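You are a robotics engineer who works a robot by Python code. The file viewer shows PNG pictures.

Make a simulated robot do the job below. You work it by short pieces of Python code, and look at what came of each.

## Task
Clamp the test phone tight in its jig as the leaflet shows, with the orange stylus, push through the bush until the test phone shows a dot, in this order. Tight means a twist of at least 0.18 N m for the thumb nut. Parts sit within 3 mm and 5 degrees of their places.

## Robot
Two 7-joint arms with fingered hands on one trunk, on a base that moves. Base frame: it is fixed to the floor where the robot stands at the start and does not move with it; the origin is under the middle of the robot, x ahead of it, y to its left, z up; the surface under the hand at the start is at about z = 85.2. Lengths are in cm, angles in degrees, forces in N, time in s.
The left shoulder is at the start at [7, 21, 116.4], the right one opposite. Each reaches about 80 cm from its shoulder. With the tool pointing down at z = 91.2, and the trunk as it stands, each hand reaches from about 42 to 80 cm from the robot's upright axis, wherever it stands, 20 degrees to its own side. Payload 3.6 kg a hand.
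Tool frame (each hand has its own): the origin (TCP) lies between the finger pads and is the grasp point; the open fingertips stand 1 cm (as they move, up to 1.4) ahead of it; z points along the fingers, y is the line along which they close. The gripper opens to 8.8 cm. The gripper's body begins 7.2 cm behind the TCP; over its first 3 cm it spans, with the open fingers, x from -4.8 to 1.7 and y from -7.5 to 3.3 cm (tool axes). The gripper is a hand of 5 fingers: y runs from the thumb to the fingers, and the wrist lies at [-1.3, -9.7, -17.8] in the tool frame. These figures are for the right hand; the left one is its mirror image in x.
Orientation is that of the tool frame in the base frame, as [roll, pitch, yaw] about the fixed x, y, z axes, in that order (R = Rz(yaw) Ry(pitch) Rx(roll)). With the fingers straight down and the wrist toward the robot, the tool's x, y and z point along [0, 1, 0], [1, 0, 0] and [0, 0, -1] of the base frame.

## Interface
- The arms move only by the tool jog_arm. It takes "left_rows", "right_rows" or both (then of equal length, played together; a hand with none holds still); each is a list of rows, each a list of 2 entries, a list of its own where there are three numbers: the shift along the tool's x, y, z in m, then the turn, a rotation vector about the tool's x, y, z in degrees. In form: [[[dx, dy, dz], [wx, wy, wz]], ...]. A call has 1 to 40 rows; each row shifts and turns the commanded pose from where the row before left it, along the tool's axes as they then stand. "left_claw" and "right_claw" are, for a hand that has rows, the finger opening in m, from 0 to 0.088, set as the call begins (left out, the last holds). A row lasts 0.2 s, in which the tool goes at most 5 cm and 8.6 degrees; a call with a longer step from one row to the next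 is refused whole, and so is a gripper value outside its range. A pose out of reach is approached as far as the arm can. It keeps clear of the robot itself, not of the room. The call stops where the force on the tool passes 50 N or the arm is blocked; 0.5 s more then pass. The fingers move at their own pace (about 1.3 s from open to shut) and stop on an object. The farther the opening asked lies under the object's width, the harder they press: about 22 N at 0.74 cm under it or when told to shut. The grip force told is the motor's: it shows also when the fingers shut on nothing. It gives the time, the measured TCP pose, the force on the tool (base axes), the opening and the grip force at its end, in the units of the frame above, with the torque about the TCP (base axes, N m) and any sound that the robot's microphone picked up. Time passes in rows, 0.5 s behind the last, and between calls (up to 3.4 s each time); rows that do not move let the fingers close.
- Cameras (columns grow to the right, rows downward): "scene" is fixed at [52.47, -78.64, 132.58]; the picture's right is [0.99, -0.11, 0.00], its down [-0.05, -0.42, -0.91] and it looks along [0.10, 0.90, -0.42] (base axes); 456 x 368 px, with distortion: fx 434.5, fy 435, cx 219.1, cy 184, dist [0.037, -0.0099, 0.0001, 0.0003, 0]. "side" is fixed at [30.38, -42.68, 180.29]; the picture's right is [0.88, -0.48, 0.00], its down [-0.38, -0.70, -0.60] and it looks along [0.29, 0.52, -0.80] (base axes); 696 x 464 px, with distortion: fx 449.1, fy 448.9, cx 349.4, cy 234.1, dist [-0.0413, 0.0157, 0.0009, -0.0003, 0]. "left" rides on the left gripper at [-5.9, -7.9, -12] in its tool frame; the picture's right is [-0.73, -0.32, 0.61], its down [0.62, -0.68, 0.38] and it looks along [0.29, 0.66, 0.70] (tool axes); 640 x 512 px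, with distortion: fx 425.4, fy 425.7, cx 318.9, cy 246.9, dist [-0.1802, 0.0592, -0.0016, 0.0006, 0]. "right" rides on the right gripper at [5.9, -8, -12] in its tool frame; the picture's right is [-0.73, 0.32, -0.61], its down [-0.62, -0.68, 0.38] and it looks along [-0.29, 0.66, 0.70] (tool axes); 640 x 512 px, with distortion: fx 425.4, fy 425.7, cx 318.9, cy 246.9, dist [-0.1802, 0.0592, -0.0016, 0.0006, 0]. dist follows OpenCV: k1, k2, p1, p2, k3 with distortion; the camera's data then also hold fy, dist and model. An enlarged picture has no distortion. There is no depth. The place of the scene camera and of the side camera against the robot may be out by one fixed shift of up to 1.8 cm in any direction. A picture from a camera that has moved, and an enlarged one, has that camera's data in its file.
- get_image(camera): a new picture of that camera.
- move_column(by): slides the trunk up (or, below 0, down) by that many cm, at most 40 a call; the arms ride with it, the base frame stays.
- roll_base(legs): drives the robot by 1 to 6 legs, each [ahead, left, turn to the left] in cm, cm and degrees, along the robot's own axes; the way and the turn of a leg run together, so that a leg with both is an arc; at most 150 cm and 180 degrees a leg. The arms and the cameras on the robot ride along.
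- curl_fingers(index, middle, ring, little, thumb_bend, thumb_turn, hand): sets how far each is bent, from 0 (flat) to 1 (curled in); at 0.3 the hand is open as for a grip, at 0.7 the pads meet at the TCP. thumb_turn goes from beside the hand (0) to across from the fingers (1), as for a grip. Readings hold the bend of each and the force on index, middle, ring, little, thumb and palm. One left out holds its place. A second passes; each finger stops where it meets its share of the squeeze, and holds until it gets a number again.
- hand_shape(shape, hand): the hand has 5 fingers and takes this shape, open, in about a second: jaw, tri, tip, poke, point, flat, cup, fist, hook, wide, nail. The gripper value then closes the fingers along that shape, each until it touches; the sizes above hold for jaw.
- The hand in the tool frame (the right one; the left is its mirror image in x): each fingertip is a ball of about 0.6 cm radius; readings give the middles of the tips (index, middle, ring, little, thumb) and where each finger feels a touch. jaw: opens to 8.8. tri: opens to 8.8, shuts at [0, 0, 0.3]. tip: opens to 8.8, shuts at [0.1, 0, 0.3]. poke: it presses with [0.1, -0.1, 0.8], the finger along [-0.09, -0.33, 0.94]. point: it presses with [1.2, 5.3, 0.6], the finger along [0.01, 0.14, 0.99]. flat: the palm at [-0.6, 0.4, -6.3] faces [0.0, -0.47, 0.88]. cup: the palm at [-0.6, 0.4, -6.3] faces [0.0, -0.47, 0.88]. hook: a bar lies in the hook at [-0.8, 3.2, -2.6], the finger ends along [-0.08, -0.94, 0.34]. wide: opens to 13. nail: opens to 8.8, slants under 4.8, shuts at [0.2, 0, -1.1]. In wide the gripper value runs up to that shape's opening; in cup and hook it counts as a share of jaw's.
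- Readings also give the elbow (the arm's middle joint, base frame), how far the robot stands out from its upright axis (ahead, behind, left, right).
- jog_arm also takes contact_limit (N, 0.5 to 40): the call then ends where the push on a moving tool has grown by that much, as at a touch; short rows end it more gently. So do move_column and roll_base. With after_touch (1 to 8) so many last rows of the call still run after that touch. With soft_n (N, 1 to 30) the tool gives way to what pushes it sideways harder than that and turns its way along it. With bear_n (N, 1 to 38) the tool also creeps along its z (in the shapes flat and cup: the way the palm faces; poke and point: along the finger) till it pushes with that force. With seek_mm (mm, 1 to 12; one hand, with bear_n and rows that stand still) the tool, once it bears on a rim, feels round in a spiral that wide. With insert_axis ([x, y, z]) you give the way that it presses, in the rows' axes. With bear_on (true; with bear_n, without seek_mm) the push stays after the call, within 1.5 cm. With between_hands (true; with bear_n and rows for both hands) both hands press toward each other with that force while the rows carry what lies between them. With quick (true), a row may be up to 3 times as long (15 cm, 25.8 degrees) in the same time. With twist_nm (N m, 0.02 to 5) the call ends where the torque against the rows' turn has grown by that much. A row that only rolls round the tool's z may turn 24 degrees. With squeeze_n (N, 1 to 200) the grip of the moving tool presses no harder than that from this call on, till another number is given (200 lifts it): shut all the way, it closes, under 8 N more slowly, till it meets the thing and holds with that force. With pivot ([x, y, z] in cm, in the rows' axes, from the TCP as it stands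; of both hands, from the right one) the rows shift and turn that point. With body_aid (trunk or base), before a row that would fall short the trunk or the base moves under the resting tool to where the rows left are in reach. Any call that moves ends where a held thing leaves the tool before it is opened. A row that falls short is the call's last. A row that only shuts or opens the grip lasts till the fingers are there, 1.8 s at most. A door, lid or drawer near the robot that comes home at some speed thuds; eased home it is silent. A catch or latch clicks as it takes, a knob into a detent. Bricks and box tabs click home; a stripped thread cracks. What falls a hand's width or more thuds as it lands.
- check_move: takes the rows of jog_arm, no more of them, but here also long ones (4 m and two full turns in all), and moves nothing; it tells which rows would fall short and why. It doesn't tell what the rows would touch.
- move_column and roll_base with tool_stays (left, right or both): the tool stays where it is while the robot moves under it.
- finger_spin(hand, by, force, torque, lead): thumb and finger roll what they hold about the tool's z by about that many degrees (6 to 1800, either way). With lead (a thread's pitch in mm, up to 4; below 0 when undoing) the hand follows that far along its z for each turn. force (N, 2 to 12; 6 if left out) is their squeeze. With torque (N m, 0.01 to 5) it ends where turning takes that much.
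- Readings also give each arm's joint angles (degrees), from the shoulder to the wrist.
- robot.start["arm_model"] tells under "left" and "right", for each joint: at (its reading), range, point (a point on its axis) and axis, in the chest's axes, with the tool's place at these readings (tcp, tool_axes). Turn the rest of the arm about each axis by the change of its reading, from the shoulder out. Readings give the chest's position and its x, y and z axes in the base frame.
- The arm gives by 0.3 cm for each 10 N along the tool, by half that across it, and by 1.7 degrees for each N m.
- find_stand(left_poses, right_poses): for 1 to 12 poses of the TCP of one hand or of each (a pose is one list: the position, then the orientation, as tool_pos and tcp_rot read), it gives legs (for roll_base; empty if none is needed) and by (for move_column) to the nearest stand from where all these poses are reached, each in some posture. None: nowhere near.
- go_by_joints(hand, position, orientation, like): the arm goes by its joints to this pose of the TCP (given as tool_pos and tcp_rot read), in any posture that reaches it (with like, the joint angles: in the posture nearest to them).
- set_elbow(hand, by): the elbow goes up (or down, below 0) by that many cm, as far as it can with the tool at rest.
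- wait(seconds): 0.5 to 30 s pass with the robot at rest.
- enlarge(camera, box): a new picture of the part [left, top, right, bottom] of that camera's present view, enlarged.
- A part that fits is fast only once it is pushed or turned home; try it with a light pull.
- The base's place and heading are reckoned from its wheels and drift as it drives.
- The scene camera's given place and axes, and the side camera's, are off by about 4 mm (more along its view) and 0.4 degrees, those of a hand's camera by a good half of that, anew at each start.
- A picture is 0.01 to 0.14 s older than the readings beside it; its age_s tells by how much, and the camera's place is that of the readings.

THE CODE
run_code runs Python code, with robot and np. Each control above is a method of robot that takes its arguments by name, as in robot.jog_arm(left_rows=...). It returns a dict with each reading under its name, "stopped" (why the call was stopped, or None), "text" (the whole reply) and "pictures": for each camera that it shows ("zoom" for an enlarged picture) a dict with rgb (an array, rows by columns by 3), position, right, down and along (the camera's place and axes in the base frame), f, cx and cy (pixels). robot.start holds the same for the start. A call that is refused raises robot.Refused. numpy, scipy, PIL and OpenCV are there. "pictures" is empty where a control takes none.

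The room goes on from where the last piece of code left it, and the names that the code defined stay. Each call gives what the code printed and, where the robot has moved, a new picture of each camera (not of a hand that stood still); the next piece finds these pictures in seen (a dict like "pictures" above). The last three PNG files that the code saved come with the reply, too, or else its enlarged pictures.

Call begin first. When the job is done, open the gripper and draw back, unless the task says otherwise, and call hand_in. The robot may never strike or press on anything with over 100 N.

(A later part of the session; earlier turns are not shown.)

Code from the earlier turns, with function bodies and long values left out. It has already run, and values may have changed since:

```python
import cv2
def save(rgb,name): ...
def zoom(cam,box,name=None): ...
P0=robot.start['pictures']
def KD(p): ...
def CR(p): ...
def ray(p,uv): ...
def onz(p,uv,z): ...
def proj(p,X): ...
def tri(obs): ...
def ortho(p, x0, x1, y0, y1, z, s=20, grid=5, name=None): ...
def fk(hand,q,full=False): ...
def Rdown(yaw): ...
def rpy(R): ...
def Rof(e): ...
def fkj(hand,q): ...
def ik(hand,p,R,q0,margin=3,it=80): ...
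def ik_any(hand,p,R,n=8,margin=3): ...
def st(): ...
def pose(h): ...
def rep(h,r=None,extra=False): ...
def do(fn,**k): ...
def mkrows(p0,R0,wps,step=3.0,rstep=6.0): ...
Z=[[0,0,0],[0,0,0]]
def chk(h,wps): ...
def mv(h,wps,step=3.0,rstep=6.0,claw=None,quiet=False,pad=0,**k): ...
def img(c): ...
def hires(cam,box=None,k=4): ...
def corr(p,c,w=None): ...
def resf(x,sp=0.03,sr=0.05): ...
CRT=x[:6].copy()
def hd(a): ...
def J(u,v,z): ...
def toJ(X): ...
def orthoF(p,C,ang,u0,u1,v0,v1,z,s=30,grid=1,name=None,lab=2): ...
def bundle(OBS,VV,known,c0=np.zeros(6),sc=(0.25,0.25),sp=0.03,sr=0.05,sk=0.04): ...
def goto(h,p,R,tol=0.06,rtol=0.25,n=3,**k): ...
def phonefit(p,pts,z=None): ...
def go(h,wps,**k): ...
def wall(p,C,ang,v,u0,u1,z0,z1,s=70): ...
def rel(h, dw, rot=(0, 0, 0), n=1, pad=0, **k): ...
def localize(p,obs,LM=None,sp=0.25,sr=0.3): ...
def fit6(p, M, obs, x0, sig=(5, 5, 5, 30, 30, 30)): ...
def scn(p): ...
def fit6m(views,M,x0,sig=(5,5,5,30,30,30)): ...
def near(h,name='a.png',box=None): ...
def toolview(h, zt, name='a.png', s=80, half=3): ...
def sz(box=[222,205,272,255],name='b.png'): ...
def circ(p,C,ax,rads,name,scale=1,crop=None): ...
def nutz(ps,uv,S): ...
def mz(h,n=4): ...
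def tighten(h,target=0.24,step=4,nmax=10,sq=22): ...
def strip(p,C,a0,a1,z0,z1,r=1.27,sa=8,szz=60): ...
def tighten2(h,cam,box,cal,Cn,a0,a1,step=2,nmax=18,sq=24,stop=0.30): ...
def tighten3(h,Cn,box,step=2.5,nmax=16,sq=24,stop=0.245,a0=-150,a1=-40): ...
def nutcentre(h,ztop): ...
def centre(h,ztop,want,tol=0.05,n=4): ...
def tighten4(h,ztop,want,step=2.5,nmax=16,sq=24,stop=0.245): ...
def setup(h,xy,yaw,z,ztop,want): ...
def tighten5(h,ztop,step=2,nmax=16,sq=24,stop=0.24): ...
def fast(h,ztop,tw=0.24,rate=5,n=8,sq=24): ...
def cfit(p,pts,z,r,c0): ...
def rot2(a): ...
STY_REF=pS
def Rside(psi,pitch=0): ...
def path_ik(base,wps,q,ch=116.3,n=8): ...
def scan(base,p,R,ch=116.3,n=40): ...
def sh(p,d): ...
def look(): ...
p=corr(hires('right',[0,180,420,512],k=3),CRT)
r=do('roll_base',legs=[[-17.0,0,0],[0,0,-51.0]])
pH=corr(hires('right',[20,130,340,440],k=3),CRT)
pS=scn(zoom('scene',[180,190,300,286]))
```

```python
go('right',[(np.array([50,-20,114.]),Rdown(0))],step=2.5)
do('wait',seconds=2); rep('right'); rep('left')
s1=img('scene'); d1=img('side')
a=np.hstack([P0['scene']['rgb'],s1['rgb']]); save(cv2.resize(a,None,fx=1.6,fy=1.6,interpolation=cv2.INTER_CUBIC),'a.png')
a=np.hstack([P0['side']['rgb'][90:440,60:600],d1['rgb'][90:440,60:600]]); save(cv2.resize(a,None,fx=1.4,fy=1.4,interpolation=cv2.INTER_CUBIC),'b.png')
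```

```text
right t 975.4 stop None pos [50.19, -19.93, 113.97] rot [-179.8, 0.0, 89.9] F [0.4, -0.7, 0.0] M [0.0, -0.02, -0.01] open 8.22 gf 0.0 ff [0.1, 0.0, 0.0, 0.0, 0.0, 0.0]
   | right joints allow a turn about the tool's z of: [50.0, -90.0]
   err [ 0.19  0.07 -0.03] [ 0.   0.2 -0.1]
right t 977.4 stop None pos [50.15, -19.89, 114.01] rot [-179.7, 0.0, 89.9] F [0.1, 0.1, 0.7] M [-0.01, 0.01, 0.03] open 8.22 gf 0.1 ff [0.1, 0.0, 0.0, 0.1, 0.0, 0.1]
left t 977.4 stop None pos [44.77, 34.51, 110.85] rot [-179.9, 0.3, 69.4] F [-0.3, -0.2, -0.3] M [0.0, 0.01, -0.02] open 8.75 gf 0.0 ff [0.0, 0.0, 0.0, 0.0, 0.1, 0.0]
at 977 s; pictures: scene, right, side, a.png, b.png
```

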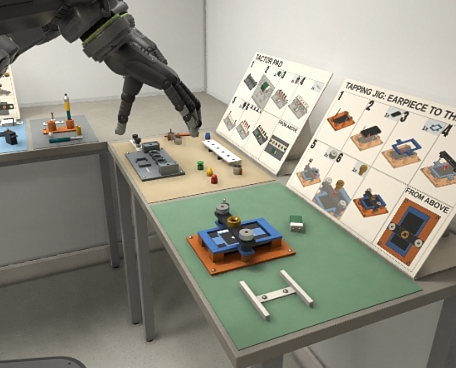

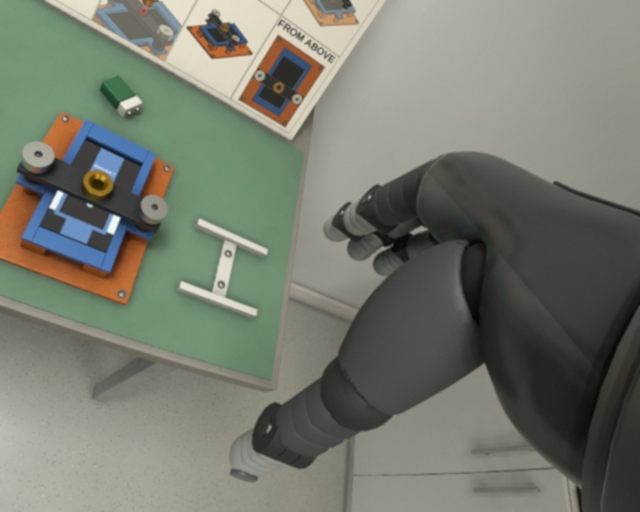

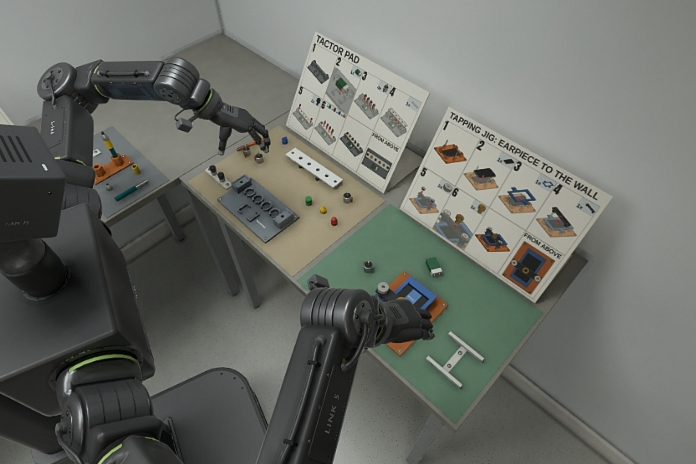

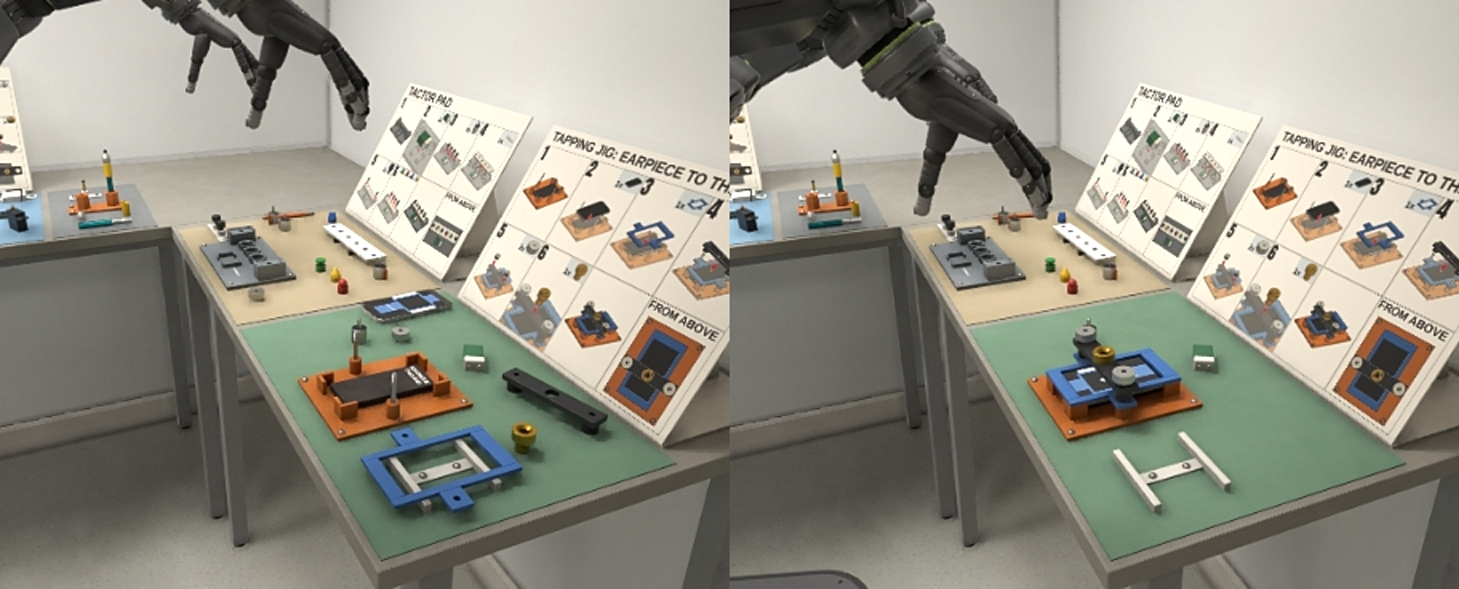

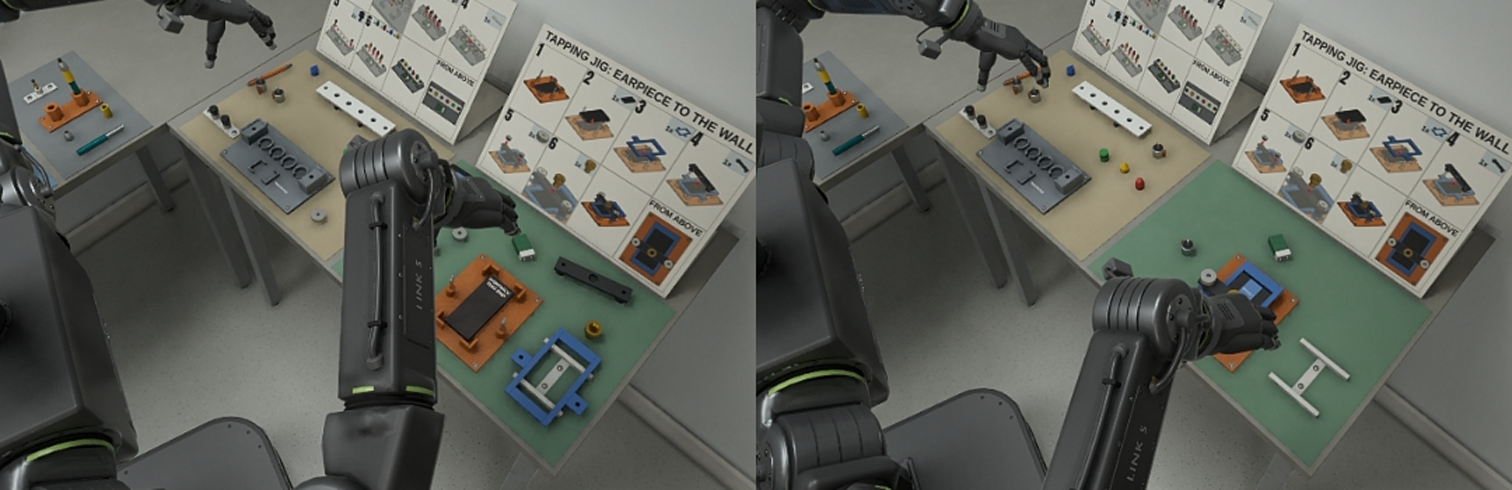

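Request:
hand_in()

```text
Handed in.
```

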